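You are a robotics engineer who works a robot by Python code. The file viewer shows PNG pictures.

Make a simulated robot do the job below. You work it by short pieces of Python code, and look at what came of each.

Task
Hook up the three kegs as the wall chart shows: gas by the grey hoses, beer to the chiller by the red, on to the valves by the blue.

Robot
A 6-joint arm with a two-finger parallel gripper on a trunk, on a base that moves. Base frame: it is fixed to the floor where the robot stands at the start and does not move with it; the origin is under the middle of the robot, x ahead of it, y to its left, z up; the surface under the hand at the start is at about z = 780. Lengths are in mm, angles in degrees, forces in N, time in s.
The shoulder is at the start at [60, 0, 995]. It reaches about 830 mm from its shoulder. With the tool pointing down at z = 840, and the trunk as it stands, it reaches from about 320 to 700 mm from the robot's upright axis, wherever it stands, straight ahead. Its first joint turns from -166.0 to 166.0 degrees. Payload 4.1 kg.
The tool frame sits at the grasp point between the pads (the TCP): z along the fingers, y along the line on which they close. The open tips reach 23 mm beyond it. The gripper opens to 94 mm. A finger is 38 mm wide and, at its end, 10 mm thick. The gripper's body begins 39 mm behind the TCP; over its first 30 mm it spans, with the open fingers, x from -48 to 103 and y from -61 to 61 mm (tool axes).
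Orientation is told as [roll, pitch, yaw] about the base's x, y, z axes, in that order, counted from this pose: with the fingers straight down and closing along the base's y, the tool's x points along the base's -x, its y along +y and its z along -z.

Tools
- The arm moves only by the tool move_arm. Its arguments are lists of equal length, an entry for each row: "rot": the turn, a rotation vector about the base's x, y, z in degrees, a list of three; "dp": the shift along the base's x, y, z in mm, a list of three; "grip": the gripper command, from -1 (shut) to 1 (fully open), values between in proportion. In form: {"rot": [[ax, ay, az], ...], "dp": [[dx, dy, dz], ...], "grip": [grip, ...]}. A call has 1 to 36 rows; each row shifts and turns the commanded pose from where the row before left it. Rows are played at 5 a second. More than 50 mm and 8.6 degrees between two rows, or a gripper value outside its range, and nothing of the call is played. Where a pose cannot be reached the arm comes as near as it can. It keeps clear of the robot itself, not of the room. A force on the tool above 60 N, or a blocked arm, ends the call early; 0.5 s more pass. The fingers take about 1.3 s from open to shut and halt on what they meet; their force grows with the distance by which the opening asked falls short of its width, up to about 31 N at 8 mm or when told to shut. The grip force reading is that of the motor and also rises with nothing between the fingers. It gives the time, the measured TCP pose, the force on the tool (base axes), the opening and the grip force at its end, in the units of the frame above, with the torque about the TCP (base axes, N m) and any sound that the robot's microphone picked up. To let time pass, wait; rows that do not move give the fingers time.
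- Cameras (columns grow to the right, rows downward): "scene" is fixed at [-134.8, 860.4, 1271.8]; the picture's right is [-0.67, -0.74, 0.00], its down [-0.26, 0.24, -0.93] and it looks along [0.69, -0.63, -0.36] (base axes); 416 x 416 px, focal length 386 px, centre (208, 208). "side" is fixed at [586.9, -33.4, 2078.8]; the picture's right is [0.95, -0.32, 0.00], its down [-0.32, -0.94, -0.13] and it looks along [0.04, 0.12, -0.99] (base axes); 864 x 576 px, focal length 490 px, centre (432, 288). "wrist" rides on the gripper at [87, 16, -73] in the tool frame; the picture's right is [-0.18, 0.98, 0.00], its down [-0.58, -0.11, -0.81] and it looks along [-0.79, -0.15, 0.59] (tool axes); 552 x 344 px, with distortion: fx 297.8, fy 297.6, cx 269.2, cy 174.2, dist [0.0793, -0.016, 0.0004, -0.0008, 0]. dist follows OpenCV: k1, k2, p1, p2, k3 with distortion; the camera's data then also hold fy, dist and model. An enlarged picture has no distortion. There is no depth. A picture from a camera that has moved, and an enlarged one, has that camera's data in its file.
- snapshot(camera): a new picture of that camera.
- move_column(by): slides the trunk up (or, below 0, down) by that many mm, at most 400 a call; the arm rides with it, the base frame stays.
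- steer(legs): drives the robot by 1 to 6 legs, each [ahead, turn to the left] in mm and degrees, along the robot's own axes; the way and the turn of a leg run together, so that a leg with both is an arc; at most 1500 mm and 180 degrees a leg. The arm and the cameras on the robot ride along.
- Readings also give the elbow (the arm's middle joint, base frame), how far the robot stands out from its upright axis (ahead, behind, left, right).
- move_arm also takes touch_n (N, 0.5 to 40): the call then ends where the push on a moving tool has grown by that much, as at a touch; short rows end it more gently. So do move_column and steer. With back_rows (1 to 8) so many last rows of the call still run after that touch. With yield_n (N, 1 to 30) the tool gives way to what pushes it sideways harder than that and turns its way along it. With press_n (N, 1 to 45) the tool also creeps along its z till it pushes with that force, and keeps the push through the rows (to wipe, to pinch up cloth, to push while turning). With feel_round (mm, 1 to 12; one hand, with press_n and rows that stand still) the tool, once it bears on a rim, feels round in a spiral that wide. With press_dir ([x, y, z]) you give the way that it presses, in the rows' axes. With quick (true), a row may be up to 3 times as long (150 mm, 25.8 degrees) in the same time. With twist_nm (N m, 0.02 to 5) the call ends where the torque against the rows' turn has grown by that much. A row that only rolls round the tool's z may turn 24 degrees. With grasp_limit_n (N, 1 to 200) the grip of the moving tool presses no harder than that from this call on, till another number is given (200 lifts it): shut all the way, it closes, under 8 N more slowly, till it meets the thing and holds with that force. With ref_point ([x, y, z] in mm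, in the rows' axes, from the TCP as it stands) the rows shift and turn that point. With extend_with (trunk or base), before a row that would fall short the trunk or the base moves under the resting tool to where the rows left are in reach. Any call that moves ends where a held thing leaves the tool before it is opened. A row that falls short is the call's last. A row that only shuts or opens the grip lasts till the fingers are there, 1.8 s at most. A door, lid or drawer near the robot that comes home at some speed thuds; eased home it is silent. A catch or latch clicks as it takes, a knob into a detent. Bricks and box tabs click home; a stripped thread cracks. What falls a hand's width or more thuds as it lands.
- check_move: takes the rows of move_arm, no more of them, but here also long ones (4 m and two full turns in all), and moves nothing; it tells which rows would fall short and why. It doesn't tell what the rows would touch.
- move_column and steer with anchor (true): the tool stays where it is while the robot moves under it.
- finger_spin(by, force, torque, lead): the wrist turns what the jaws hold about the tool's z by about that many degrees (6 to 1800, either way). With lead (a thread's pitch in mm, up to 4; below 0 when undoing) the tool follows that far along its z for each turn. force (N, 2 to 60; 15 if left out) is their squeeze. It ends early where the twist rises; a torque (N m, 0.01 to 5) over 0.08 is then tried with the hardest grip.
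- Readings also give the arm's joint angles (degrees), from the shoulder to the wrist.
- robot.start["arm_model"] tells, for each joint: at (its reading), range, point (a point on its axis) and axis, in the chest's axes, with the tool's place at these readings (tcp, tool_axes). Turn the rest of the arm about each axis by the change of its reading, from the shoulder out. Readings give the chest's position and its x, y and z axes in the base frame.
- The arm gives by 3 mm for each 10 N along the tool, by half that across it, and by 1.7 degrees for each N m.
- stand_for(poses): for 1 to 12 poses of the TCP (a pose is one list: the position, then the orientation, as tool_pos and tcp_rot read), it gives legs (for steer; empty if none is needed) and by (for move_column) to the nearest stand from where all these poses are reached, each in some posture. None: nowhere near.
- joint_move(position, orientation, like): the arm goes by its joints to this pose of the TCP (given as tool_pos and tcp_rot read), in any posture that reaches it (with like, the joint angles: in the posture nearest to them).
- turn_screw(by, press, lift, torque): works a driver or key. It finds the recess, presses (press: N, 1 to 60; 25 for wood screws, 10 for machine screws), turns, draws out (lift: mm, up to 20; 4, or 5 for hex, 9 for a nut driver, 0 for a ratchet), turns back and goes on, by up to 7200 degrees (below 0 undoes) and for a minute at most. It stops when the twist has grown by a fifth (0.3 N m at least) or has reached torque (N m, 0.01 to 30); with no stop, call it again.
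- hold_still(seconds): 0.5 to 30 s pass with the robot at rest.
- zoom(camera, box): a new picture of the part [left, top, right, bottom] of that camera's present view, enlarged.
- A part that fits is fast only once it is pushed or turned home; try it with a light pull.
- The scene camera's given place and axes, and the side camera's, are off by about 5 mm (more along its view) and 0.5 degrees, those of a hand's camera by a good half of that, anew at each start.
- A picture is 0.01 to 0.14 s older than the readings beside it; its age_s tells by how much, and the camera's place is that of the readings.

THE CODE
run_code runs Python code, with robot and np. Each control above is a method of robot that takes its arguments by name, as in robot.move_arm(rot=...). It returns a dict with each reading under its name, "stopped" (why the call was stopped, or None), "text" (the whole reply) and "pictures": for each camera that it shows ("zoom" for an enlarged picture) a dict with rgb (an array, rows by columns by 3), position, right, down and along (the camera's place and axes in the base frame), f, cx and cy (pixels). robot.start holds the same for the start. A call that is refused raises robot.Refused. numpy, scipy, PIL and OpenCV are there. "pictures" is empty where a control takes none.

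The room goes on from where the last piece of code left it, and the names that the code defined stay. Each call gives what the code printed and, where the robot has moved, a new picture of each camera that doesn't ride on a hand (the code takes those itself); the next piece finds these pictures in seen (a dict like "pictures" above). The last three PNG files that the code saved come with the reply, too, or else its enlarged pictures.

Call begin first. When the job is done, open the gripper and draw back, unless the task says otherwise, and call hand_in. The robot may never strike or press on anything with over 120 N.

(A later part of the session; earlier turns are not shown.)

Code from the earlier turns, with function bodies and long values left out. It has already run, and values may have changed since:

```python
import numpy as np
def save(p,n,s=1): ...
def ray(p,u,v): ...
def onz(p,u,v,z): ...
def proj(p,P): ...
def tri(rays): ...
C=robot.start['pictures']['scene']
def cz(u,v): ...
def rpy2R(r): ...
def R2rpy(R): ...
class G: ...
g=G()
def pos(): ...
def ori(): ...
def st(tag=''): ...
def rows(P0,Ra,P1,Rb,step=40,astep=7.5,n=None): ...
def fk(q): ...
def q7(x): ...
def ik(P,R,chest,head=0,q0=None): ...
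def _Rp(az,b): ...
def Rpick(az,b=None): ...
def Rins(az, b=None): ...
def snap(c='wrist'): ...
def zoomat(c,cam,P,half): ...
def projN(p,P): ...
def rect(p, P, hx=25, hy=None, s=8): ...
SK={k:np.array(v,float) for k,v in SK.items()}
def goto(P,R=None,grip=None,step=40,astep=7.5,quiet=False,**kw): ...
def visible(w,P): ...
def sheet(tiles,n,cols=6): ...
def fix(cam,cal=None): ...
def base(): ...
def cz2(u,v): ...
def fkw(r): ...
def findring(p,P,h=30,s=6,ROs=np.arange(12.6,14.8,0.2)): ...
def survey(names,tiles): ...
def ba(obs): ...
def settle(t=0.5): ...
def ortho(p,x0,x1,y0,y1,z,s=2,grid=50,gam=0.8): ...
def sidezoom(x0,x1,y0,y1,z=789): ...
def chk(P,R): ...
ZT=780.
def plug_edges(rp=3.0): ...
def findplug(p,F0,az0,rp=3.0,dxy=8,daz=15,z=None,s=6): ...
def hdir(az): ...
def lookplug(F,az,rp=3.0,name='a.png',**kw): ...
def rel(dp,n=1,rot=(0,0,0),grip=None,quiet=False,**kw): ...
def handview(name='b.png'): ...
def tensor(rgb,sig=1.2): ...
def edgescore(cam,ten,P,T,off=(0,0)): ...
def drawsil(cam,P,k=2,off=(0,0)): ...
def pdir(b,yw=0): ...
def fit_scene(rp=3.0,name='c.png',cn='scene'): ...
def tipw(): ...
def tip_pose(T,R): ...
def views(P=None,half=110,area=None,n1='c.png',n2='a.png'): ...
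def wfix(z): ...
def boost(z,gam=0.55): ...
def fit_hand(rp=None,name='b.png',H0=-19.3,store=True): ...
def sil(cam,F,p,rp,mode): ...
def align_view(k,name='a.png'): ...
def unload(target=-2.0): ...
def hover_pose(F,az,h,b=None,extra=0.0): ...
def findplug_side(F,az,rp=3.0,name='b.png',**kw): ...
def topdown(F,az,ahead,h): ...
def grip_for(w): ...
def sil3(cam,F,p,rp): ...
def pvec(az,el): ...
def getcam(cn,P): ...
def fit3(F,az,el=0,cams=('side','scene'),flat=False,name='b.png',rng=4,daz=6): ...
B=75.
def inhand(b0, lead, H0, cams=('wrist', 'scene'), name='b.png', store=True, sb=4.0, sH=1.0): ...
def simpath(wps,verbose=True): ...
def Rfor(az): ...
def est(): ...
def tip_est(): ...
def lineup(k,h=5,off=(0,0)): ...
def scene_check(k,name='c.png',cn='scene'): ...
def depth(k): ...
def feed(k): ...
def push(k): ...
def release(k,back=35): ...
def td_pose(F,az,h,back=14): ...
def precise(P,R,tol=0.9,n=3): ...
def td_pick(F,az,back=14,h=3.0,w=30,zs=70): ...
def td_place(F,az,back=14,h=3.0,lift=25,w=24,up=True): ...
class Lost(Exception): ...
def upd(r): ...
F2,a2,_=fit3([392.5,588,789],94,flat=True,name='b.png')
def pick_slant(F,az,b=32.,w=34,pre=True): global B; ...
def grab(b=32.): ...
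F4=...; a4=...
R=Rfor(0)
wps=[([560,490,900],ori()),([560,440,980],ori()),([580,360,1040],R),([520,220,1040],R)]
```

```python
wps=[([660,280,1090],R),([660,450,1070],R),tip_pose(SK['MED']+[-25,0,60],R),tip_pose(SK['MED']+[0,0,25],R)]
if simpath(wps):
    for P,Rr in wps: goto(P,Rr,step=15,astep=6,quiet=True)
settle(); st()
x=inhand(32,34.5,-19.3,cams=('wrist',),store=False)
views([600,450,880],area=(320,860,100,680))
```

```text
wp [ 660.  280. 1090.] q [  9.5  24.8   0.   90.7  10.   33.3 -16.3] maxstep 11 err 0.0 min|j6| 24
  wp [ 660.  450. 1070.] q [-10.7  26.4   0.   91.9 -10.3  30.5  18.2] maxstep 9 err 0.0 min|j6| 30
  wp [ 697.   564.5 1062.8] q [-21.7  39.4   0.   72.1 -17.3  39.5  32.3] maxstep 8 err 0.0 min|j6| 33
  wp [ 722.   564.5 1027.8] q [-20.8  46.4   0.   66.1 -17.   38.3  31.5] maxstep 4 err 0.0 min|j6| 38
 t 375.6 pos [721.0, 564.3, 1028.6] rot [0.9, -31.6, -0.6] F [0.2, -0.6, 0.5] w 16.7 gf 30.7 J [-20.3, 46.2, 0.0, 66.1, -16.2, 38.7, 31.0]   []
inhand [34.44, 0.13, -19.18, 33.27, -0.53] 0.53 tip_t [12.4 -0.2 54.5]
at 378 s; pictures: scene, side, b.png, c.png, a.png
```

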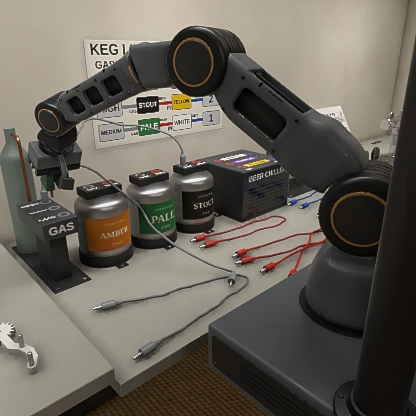

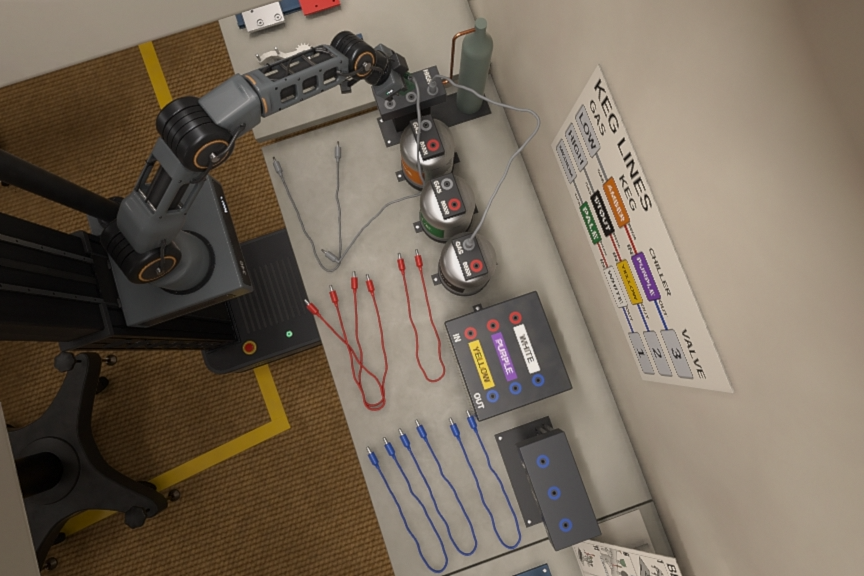

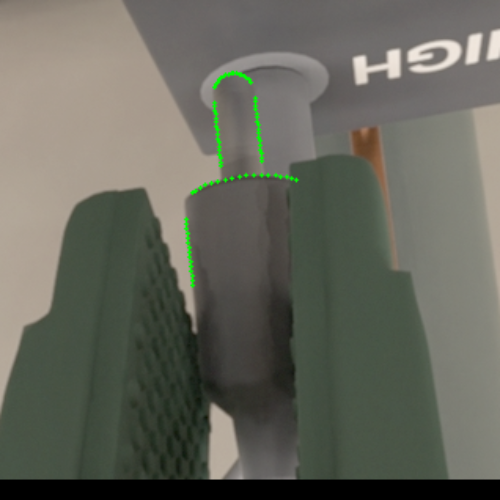

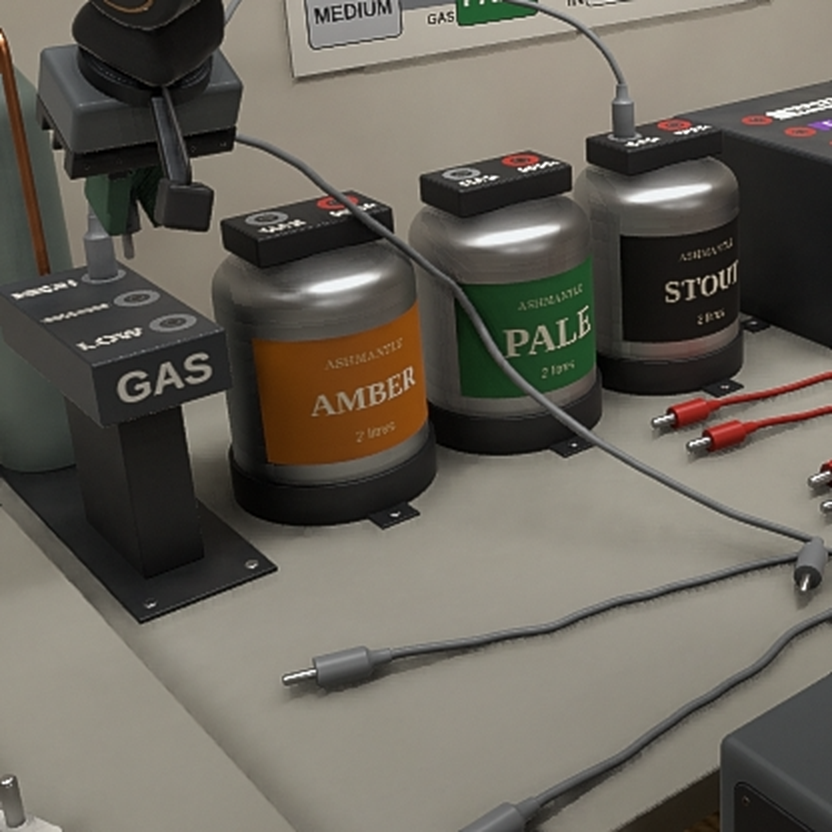

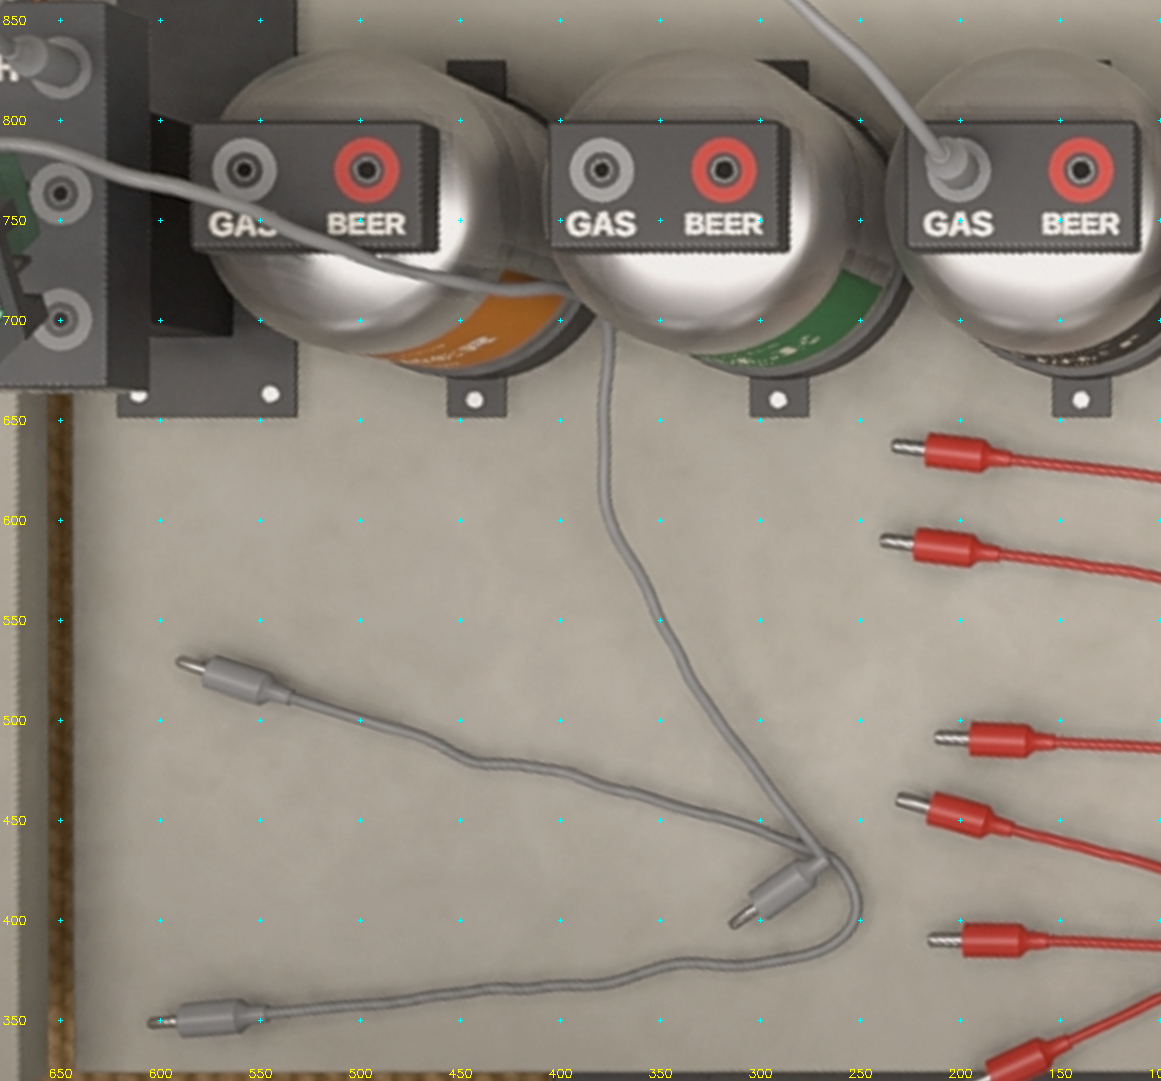

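```python
lineup('MED'); Q,Q2,T,sc=align_view('MED'); e=scene_check('MED')
```

```text
lineup err [  1.6   0.6 -20.9]
  lineup err [-0.5  0.5 -0.9]
ring [741.8 563.3 950. ] 0.75 13.5 by size [738.4 563.7 952. ] known [741.3 564.6 950. ] tip [741.7 564.2 955.9]
scene: socket minus tip (right,down) mm [ 0.9 -1. ] ring 0.72 pin 0.72
at 384 s; pictures: scene, side, a.png, c.png
```

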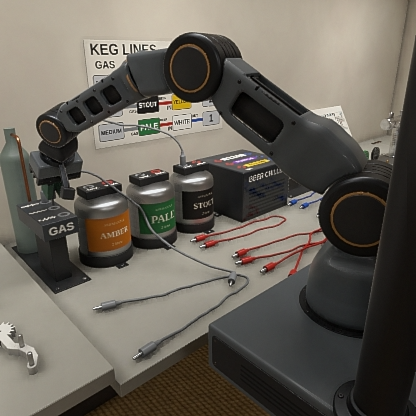

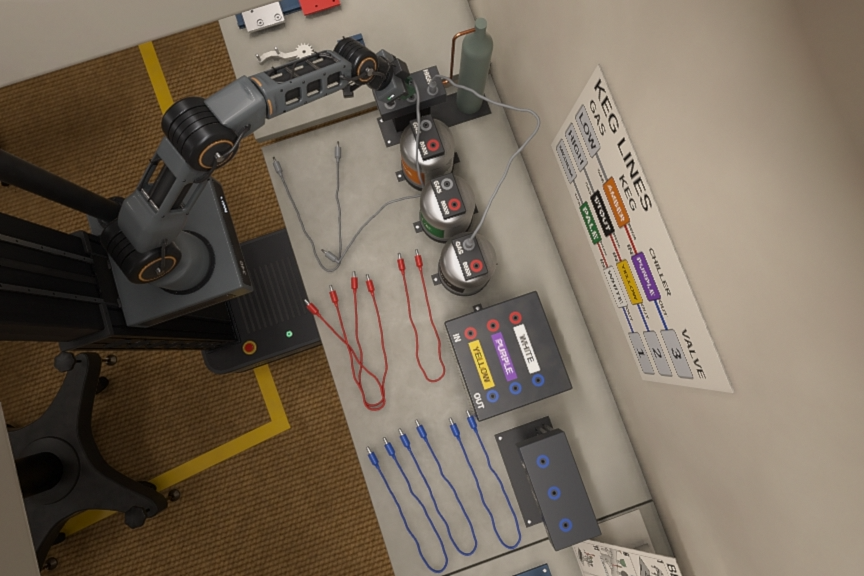

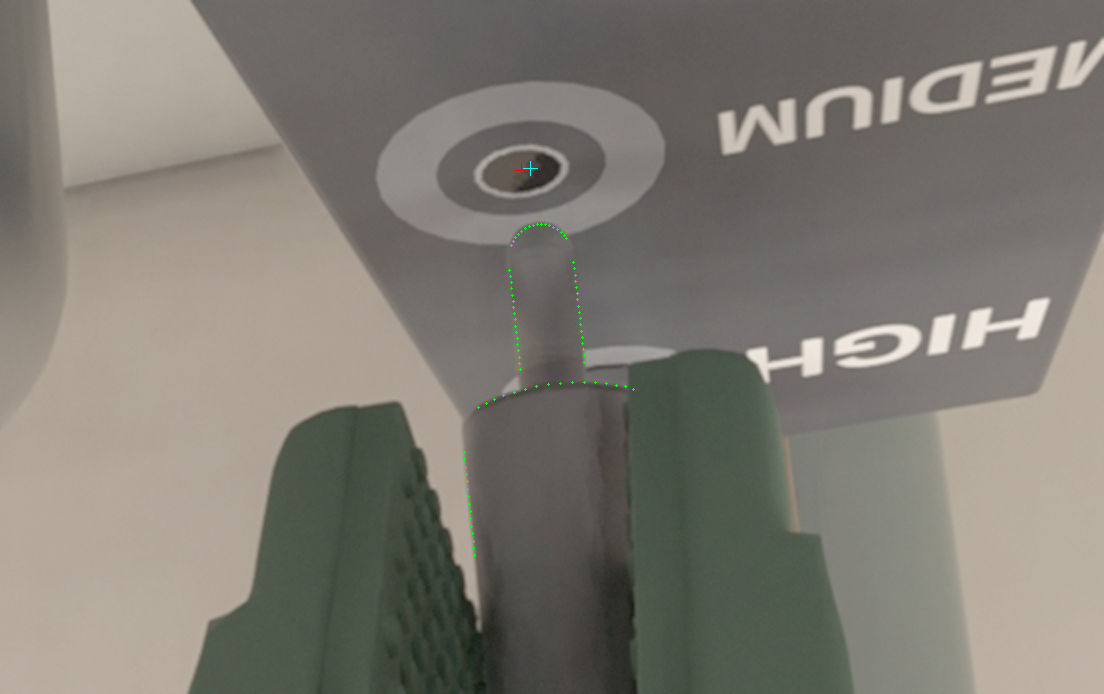

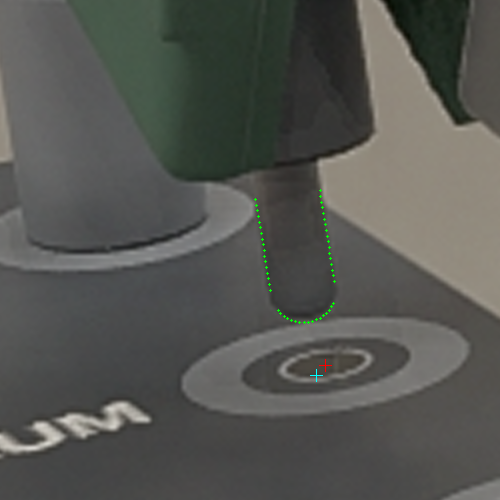

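```python
def insert(k,corr=(0,0)):
    rel([corr[0],corr[1],0],quiet=True)
    d=depth(k); rel([0,0,-(2.5-d)],n=8,touch_n=4,quiet=True); settle()
    print('entry',round(depth(k),1),g.r['wrist_force'])
    return push(k)
ok=insert('MED',(-0.6,-0.8))
if ok:
    release('MED'); rel([-50,0,40],n=4)
save(getcam('scene',SK['MED']+[0,0,15]),'c.png',2)
```

```text
entry 2.3 [0.2, 0.5, 0.9]
   d 4.0 [0.2, 0.8, -1.3];   d 5.3 [0.0, 0.0, 1.2];   d 7.1 [0.0, 2.1, 3.1];   d 7.1 [-0.7, 0.9, 4.8];   d 11.2 [-0.6, 0.1, 1.9];   d 11.6 [-0.5, 2.5, 3.9];   d 12.0 [-2.4, 1.4, 6.4];   d 13.3 [0.0, -0.8, 8.2];   d 14.7 [0.6, -0.5, 9.9];   d 15.2 [-0.8, -0.8, 12.0];   d 14.7 [-1.0, -1.2, 12.2];   d 18.1 [-1.7, -1.5, 10.5];   d 18.5 [-2.5, -1.3, 10.3];   d 18.7 [0.6, 0.0, 11.1];   d 18.8 [0.6, -0.6, 13.5];
snap True depth 18.8
pull [-2.7, 0.4, -4.4] tip [741.3 564.5 931.5]
depth under pull 18.3
released t 416.4 pos [675.3, 562.4, 1004.7] rot [1.1, -31.6, -0.6] F [-0.7, -0.8, 0.7] w 32.4 gf 0.1 J [-21.9, 39.5, 0.0, 82.5, -22.1, 29.8, 38.9]   []
rel t 417.6 pos [624.4, 562.2, 1044.4] rot [1.1, -31.7, -0.6] F [0.7, 0.2, -0.1] w 32.4 gf 0.1 J [-24.2, 28.3, 0.0, 93.7, -23.9, 30.6, 42.4]   []
at 418 s; pictures: scene, side, c.png
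```

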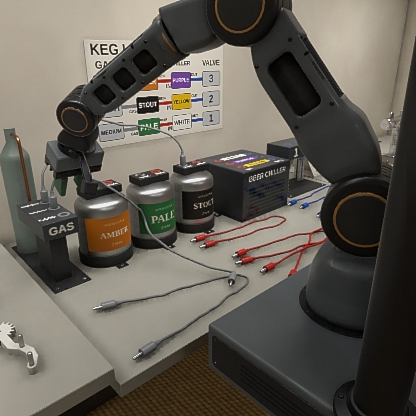

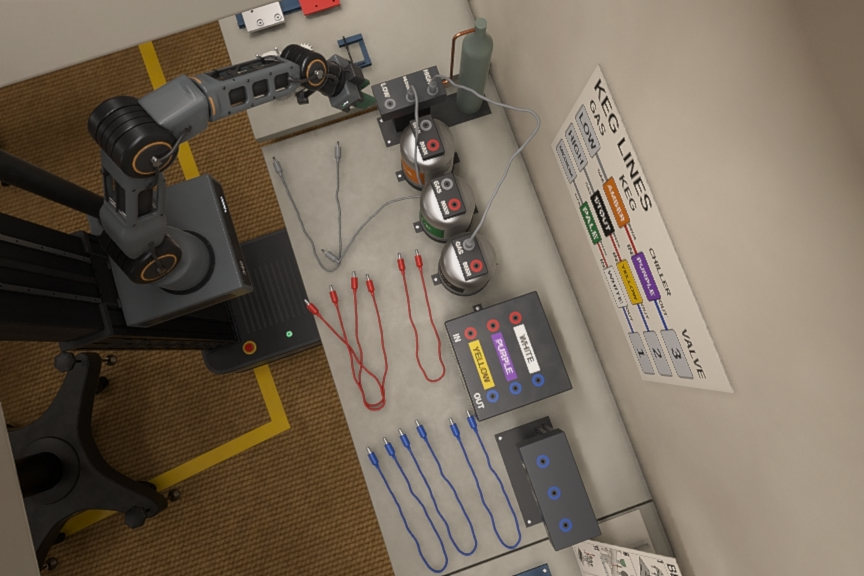

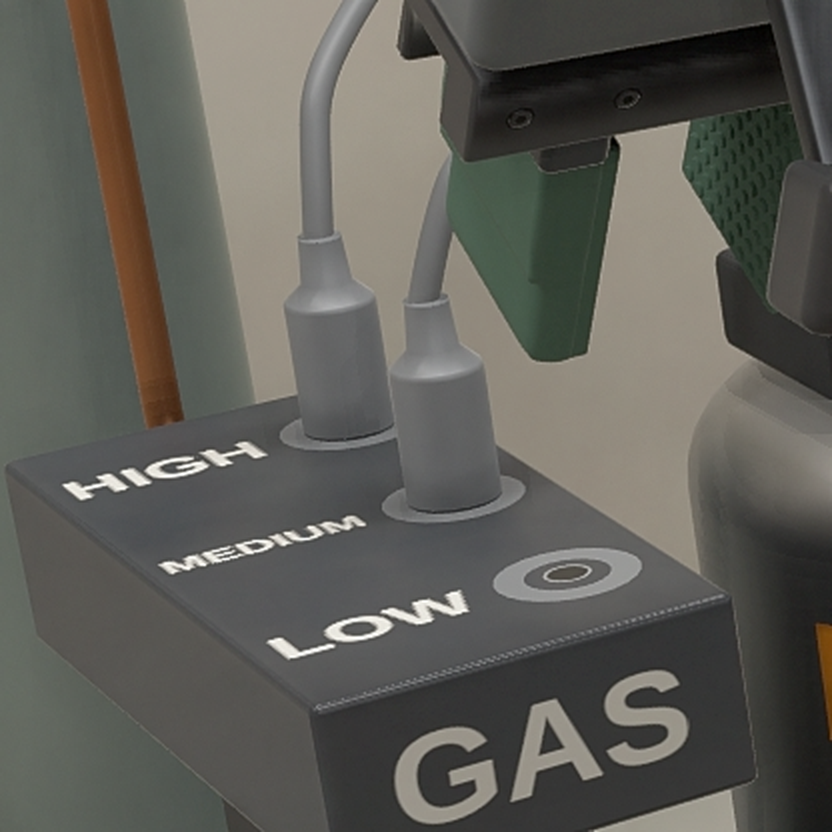

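```python
goto([520,520,1020],Rpick(150,90),step=25,quiet=True); settle()
F,az,el=fit3([407,301,789],128,0,cams=('side',),flat=True,name=None)
save(ortho(sidezoom(350,490,230,370),350,490,230,370,787,s=6,grid=20),'a.png')
save(getcam('scene',F),'c.png',2)
```

```text
fit3 [407.  300.4 789. ] az 122.1 el 0.0 score 0.58
at 420 s; pictures: scene, side, a.png, c.png
```

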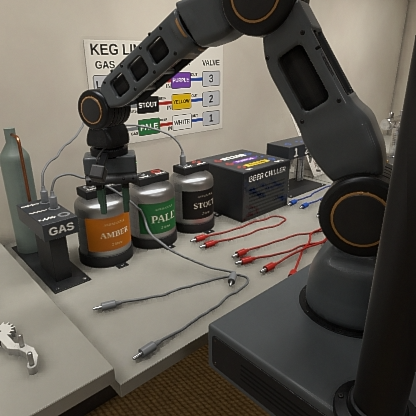

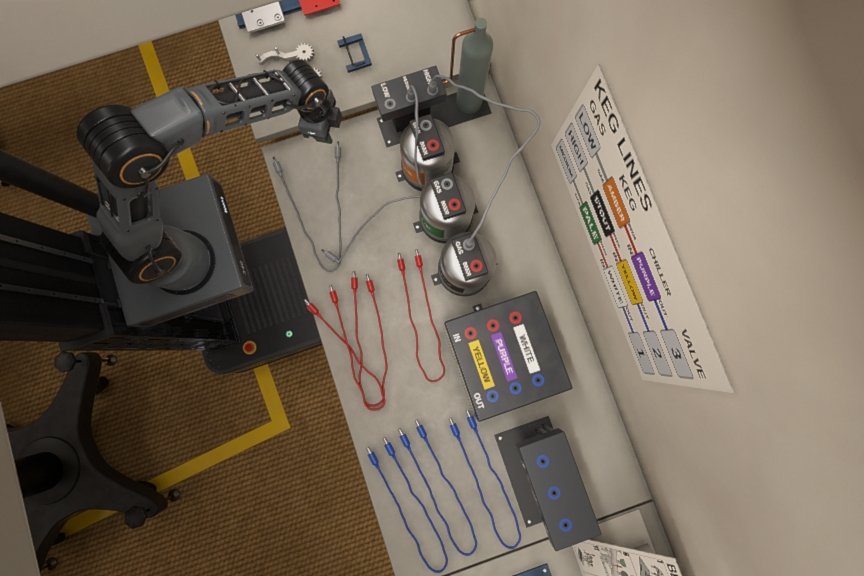

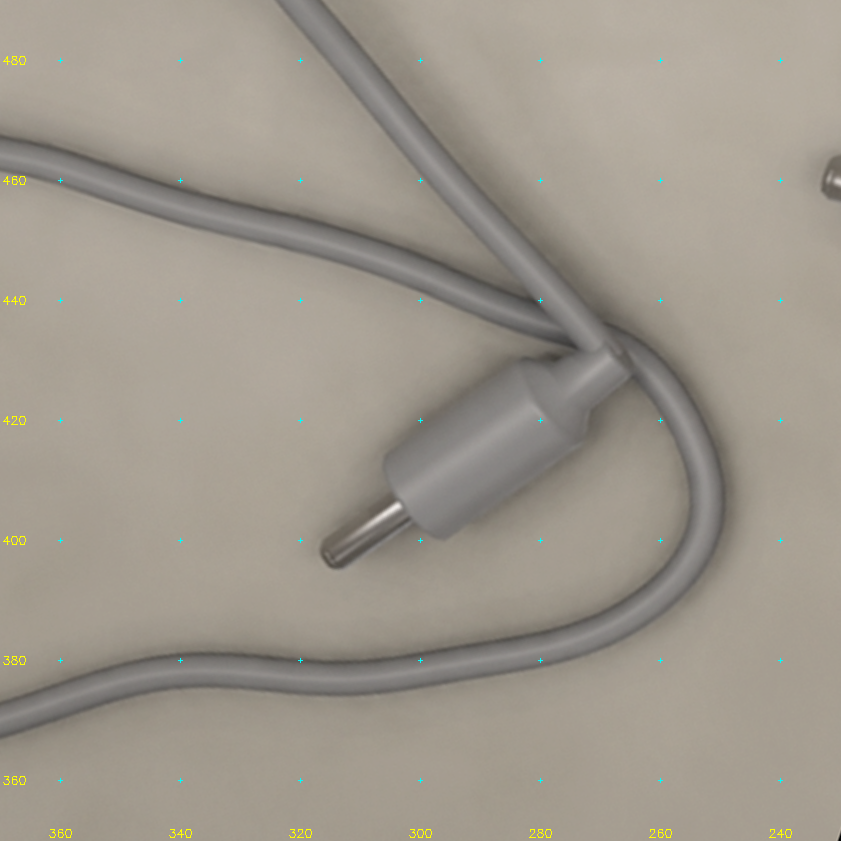

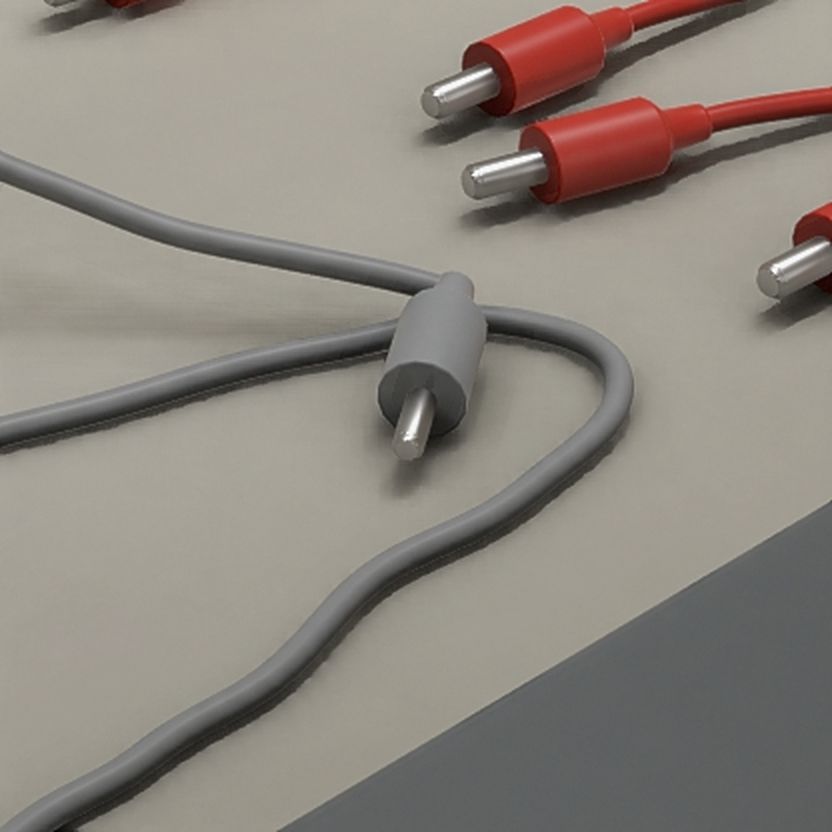

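```python
goto([420,380,960],Rpick(az,90),step=25,quiet=True)
td_pick(F,az,back=4,h=1.5,w=25)
w=snap(); save(w,'a.png',1.5)
```

```text
rel t 429.4 pos [408.3, 296.4, 807.1] rot [0.0, -0.2, -58.1] F [0.2, 0.3, 2.1] w 25.1 gf 0.0 J [11.3, 38.2, 0.0, 130.2, -0.6, 11.5, 47.7] STOP stopped in row 8: the force on the tool changed by as much as was asked; the commanded pose now lies on the row's line, as far along as the tool got []
picked t 430.8 pos [408.3, 296.4, 807.2] rot [0.0, -0.2, -58.1] F [-0.8, 0.1, -1.4] w 16.8 gf 30.5 J [11.3, 38.2, 0.0, 130.2, -0.6, 11.5, 47.7]   []
at 431 s; pictures: scene, side, a.png
```

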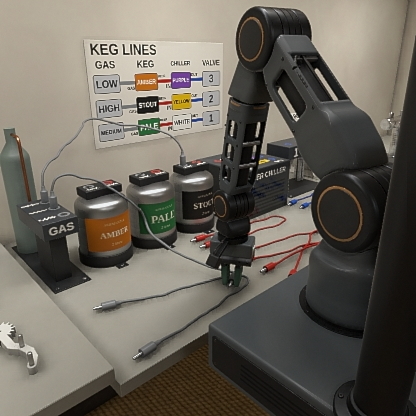

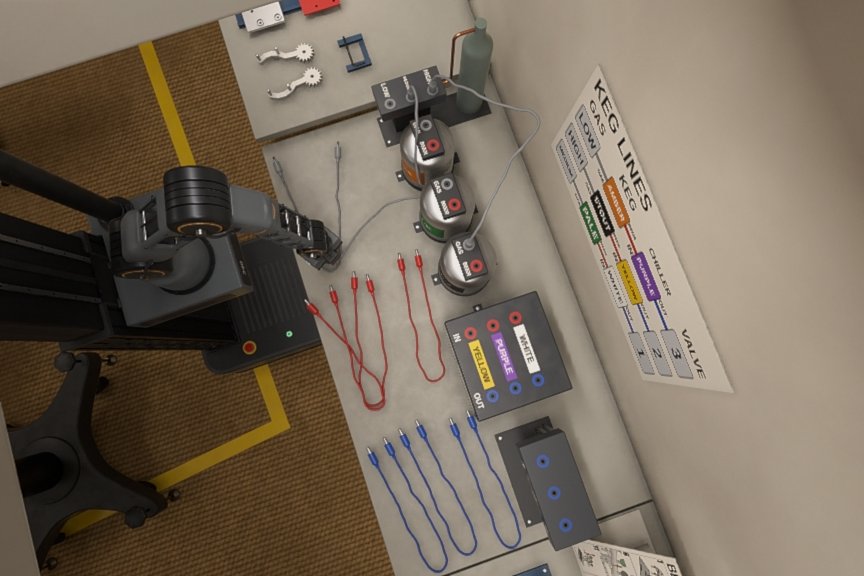

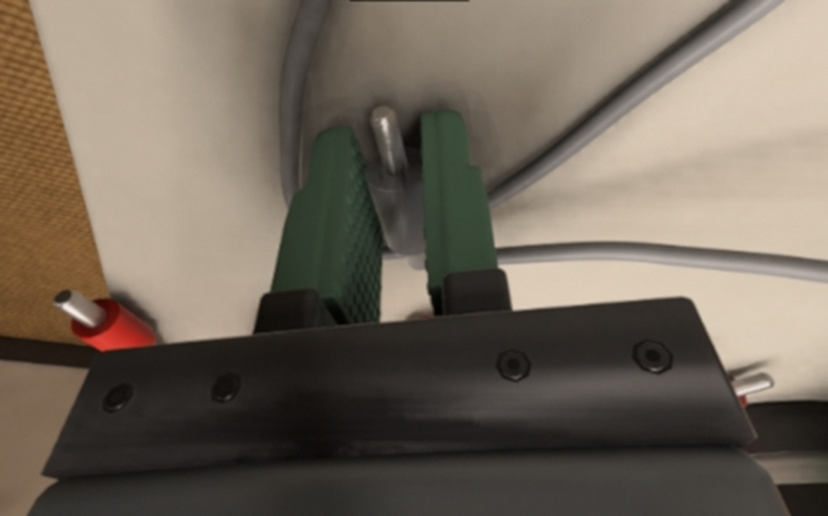

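```python
def stage(Fn,azn,back,cams=('wrist','scene'),h=None,lift=25):
    h0=pos()[2]-ZT-23 if h is None else h
    rel([0,0,8],n=3,quiet=True); rel([0,0,lift-8],n=3,quiet=True)
    goto(*td_pose(Fn,azn,h0+lift,back),step=12,astep=5,quiet=True); settle()
    goto(*td_pose(Fn,azn,h0-0.5,back),step=3,touch_n=2.5,quiet=True)
    rel([0,0,0],grip=grip_for(21),quiet=True); settle(0.8); st('staged')
    Fg=pos()+back*hdir(azn); Fg[2]=ZT+9
    return fit3(Fg,azn,0,cams=cams,flat=(len(cams)==1),rng=4,daz=8)
F,az,el=stage([505,272,789],205,4)
```

```text
goto t 439.6 pos [508.6, 274.9, 808.0] rot [-0.1, -0.1, 25.5] F [-0.9, 0.3, 0.1] w 16.8 gf 31.0 J [11.7, 46.3, 0.0, 108.4, -0.1, 25.0, -36.8] STOP stopped in row 9: the force on the tool changed by as much as was asked; the commanded pose now lies on the row's line, as far along as the tool got []
staged t 441.2 pos [508.6, 274.9, 807.9] rot [-0.1, -0.1, 25.5] F [0.0, 0.0, 0.5] w 20.7 gf 0.1 J [11.7, 46.3, 0.0, 108.4, -0.1, 25.0, -36.7]   []
fit3 [500.5 269.3 783.7] az 205.7 el 9.9 score 0.44
at 441 s; pictures: scene, side, b.png
```

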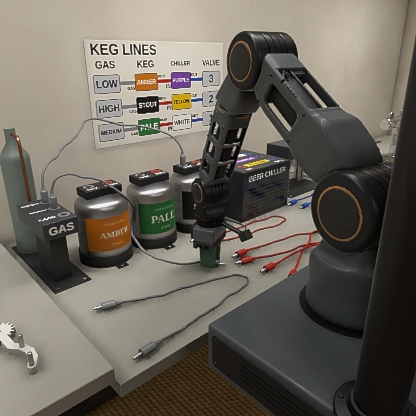

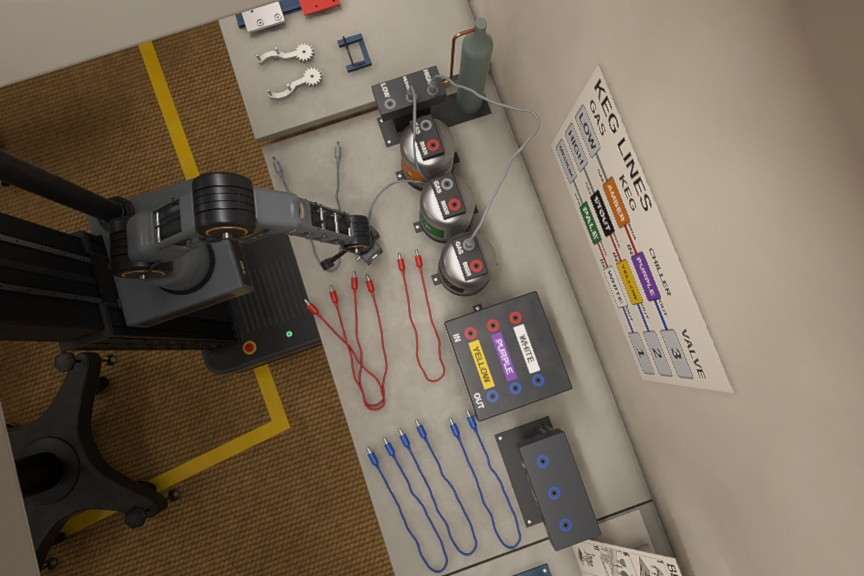

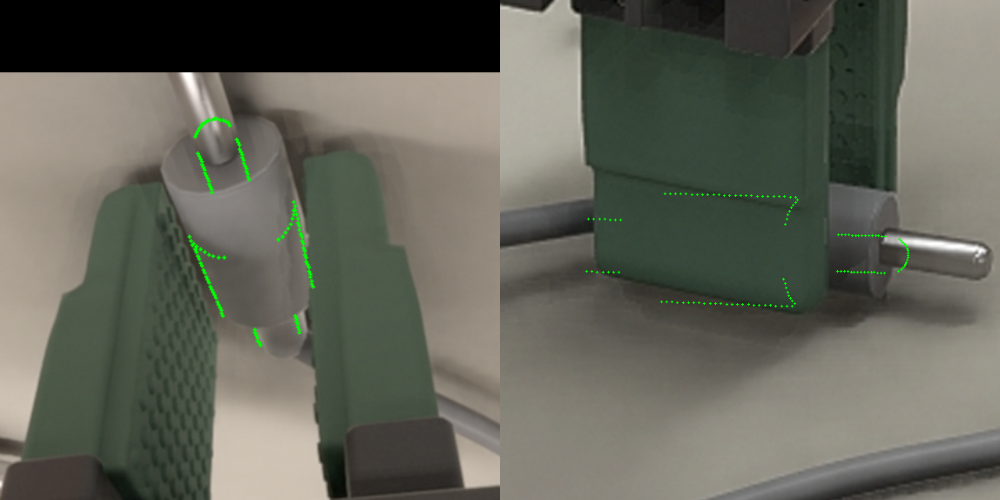

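```python
Fg=pos()+24*hdir(205); Fg[2]=790
F,az,el=fit3(Fg,209,2,cams=('wrist','scene'),rng=4,daz=5)
w=snap(); save(w,'a.png',2)
save(ortho(sidezoom(440,720,200,520),440,720,200,520,789,s=3),'c.png')
```

```text
fit3 [487.2 263.4 788. ] az 209.4 el -1.5 score 0.57
at 441 s; pictures: b.png, a.png, c.png
```

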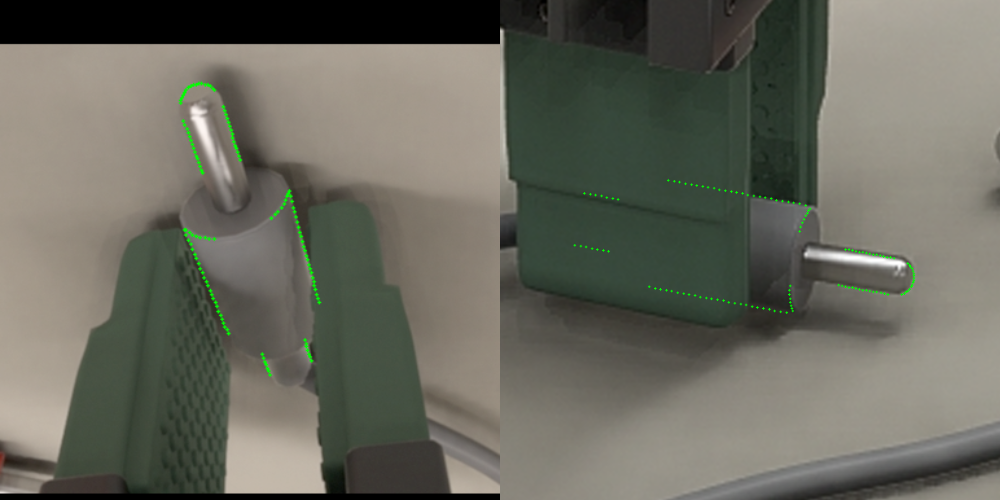

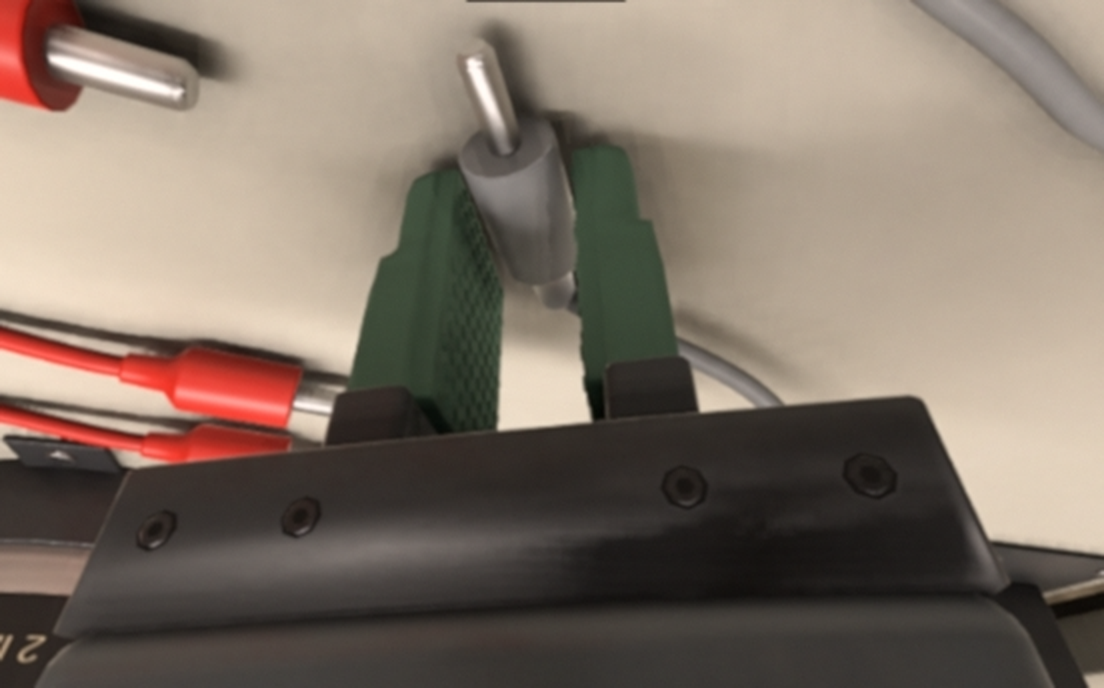

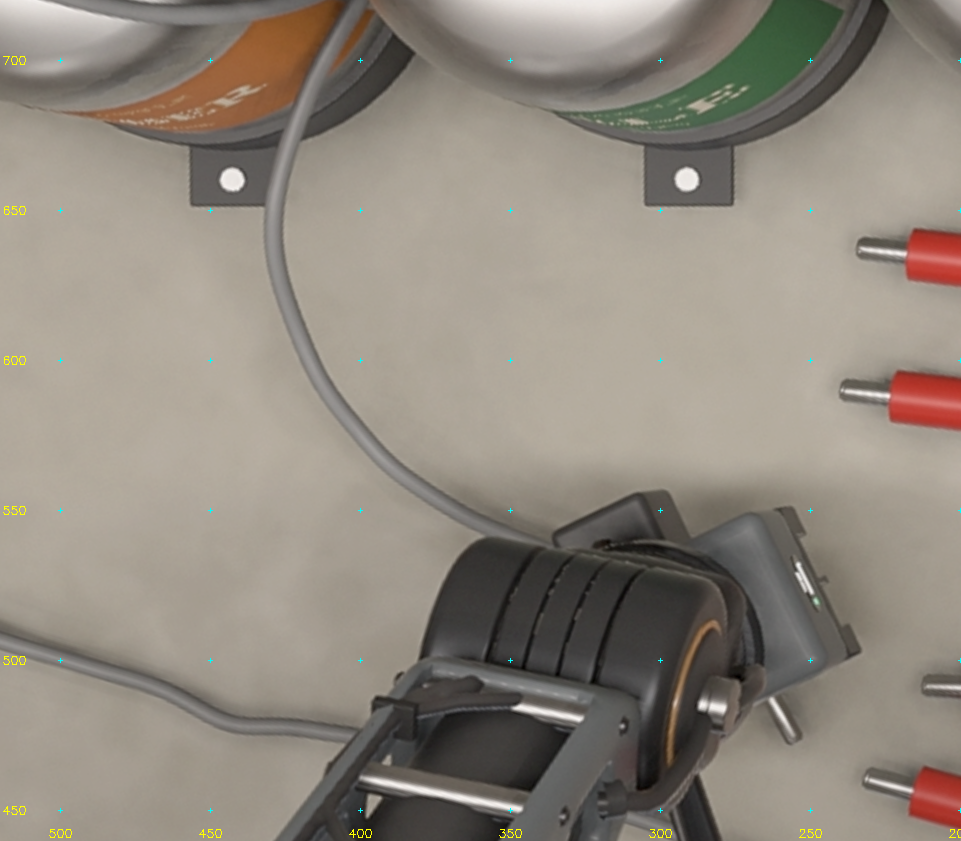

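```python
def regrip(F,az,b=75.,cams=('wrist',),w=21):
    global B; B=b
    azh=np.degrees(np.arctan2(ori()[1,0],ori()[0,0])); azh=az+np.clip((azh-az+180)%360-180,-4,4)
    P,R=hover_pose(F,azh,1.5,b=b)
    goto(P,R,step=3,astep=4,grip=grip_for(w),quiet=True); settle(0.8)
    for i in range(2):
        Pe,Re=est(); Fg=Pe+(19*np.sin(np.radians(b))+23*np.cos(np.radians(b))+3)*hdir(azh); Fg[2]=ZT+9
        F,az,_=fit3(Fg,azh,0,cams=cams,flat=True,rng=5,daz=6,name='a.png')
        e=hover_pose(F,azh,0.5,b=b)[0]-Pe; al=e@hdir(azh); print('along',round(al,1),'dz',round(e[2],1))
        if abs(al)<1.0 and abs(e[2])<0.8: break
        rel(al*hdir(azh)+[0,0,e[2]],n=2,quiet=True); settle(0.6)
    rel([0,0,0],grip=-1,quiet=True); settle(); st('closed')
    rel([0,0,8],n=3,quiet=True); rel([0,0,30],n=4,quiet=True); settle()
regrip(F,az)
x=inhand(75,27.5,-19.0)
```

```text
fit3 [487.2 263.3 789. ] az 206.3 el 0.0 score 0.56
along 1.2 dz -1.9
fit3 [484.6 262.  789. ] az 205.8 el 0.0 score 0.56
along 2.1 dz 1.0
closed t 447.2 pos [508.9, 273.5, 808.8] rot [0.0, 14.7, 25.5] F [0.4, 0.8, 0.4] w 16.6 gf 31.1 J [8.5, 51.0, 0.0, 99.0, -11.9, 42.9, -24.0]   []
inhand [25.04, -3.17, -18.9, 68.43, 1.72, 1.07, 0.02] 0.21 tip_t [35.7 -2.2 33.2]
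at 450 s; pictures: scene, side, a.png, b.png
```

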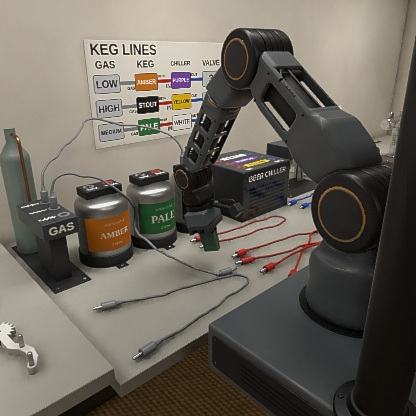

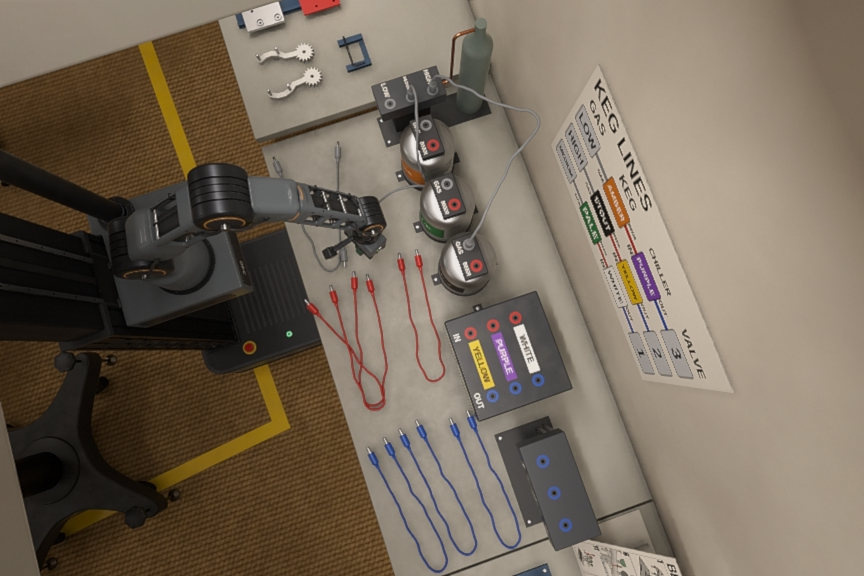

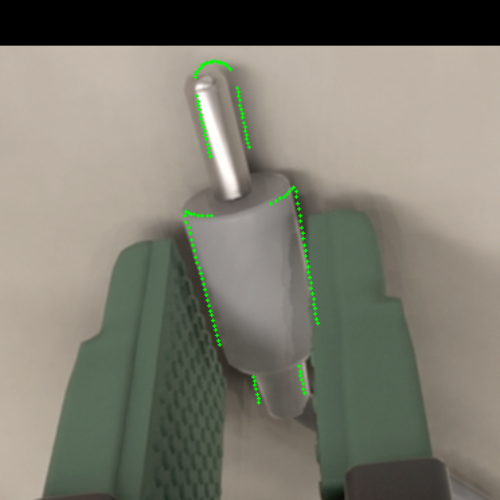

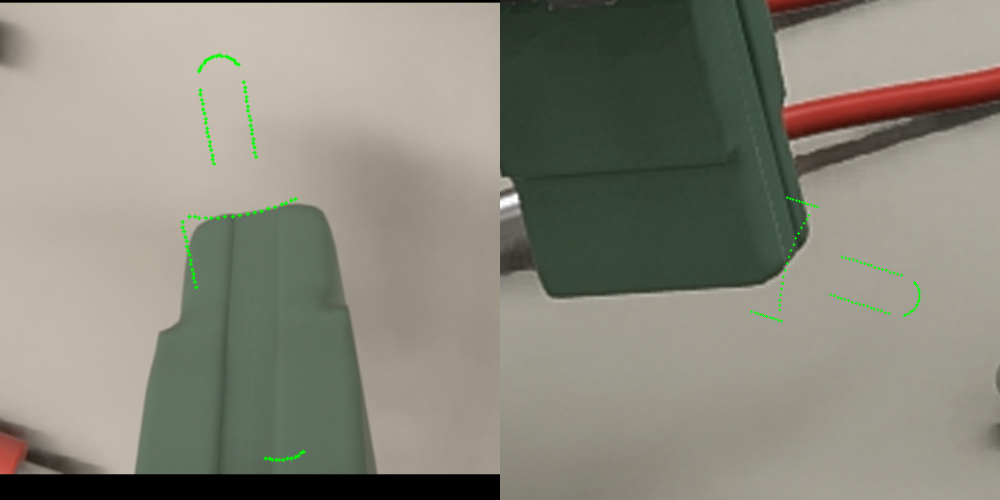

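```python
st()
goto([540,150,960],Rpick(215,90),step=20,grip=grip_for(30),quiet=True); settle(1.0)
save(ortho(sidezoom(400,600,190,400),400,600,190,400,787,s=4,grid=20),'a.png')
save(getcam('scene',np.array([470,285,789.])),'c.png',2)
```

```text
t 450.0 pos [509.9, 273.0, 847.0] rot [0.0, 14.7, 25.5] F [-0.6, -0.3, -0.2] w 0.1 gf 24.1 J [8.5, 45.4, 0.0, 100.8, -11.1, 46.6, -25.0]   []
at 453 s; pictures: scene, side, a.png, c.png
```

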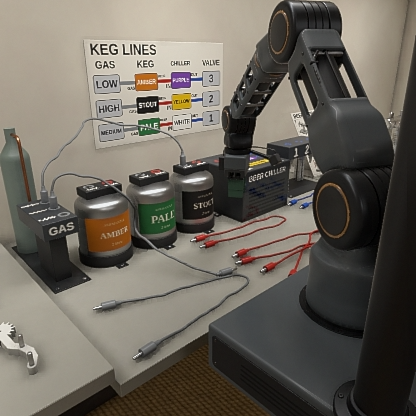

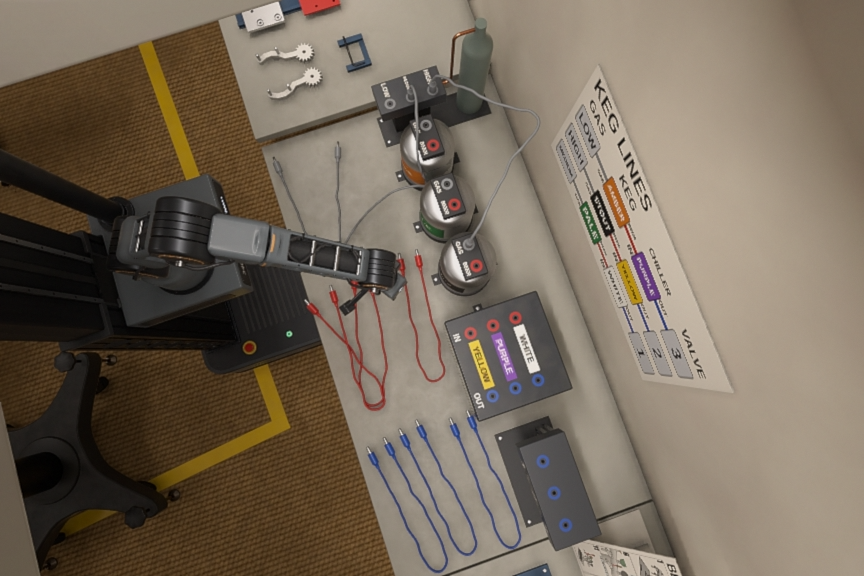

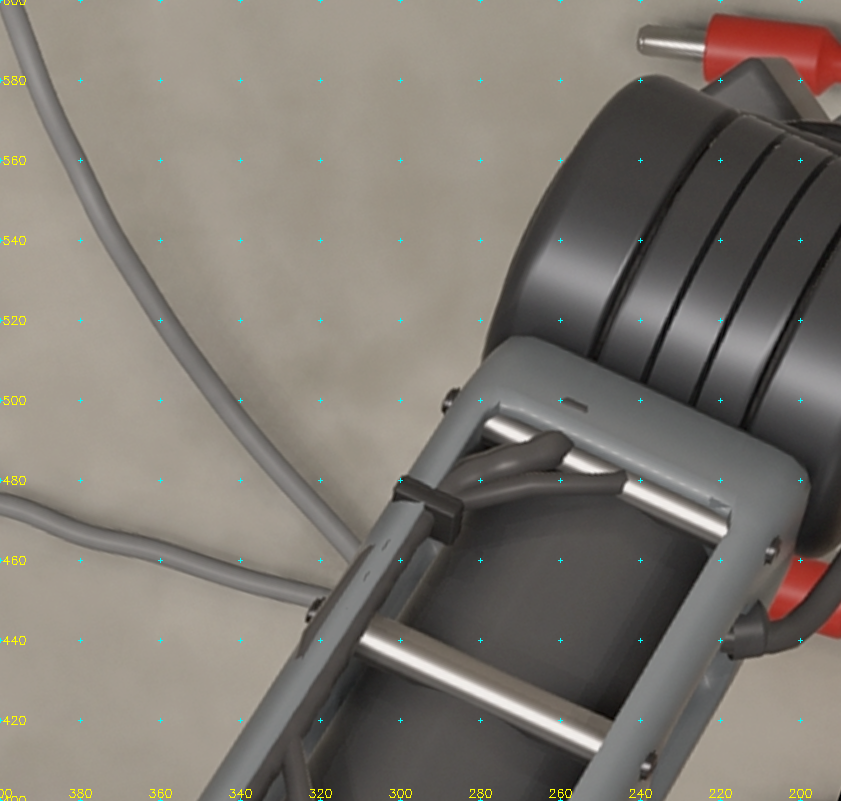

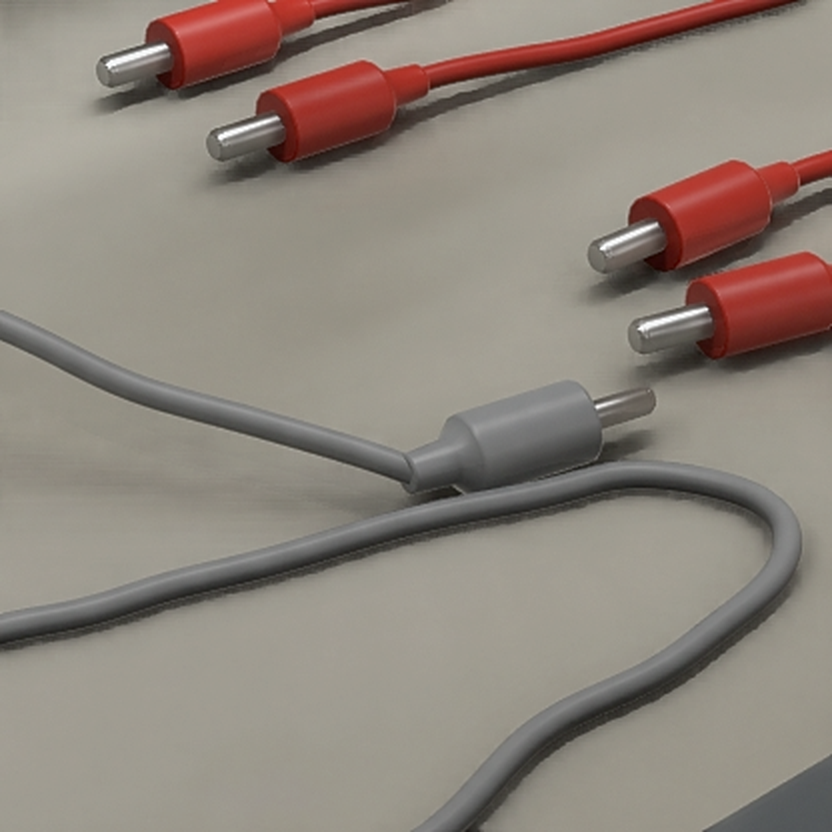

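```python
goto([520,30,980],step=25,quiet=True); settle()
F,az,el=fit3([447,265,789],255,0,cams=('side',),flat=True,rng=6,daz=8)
save(ortho(sidezoom(400,600,190,400),400,600,190,400,787,s=4,grid=20),'a.png')
wps=[([470,250,930],Rpick(az,90)),td_pose(F,az,5,16)]; simpath(wps)
```

```text
fit3 [446.1 264.6 789. ] az 260.1 el 0.0 score 0.61
  wp [470. 250. 930.] q [ 16.   24.6   0.  118.3  -0.   37.1 -96.2] maxstep 9 err 0.0 min|j6| 37
  wp [448.8 280.3 808. ] q [ 12.3  41.2   0.  121.6  -0.   17.1 -92.5] maxstep 7 err 0.0 min|j6| 17
at 456 s; pictures: scene, side, b.png, a.png
```

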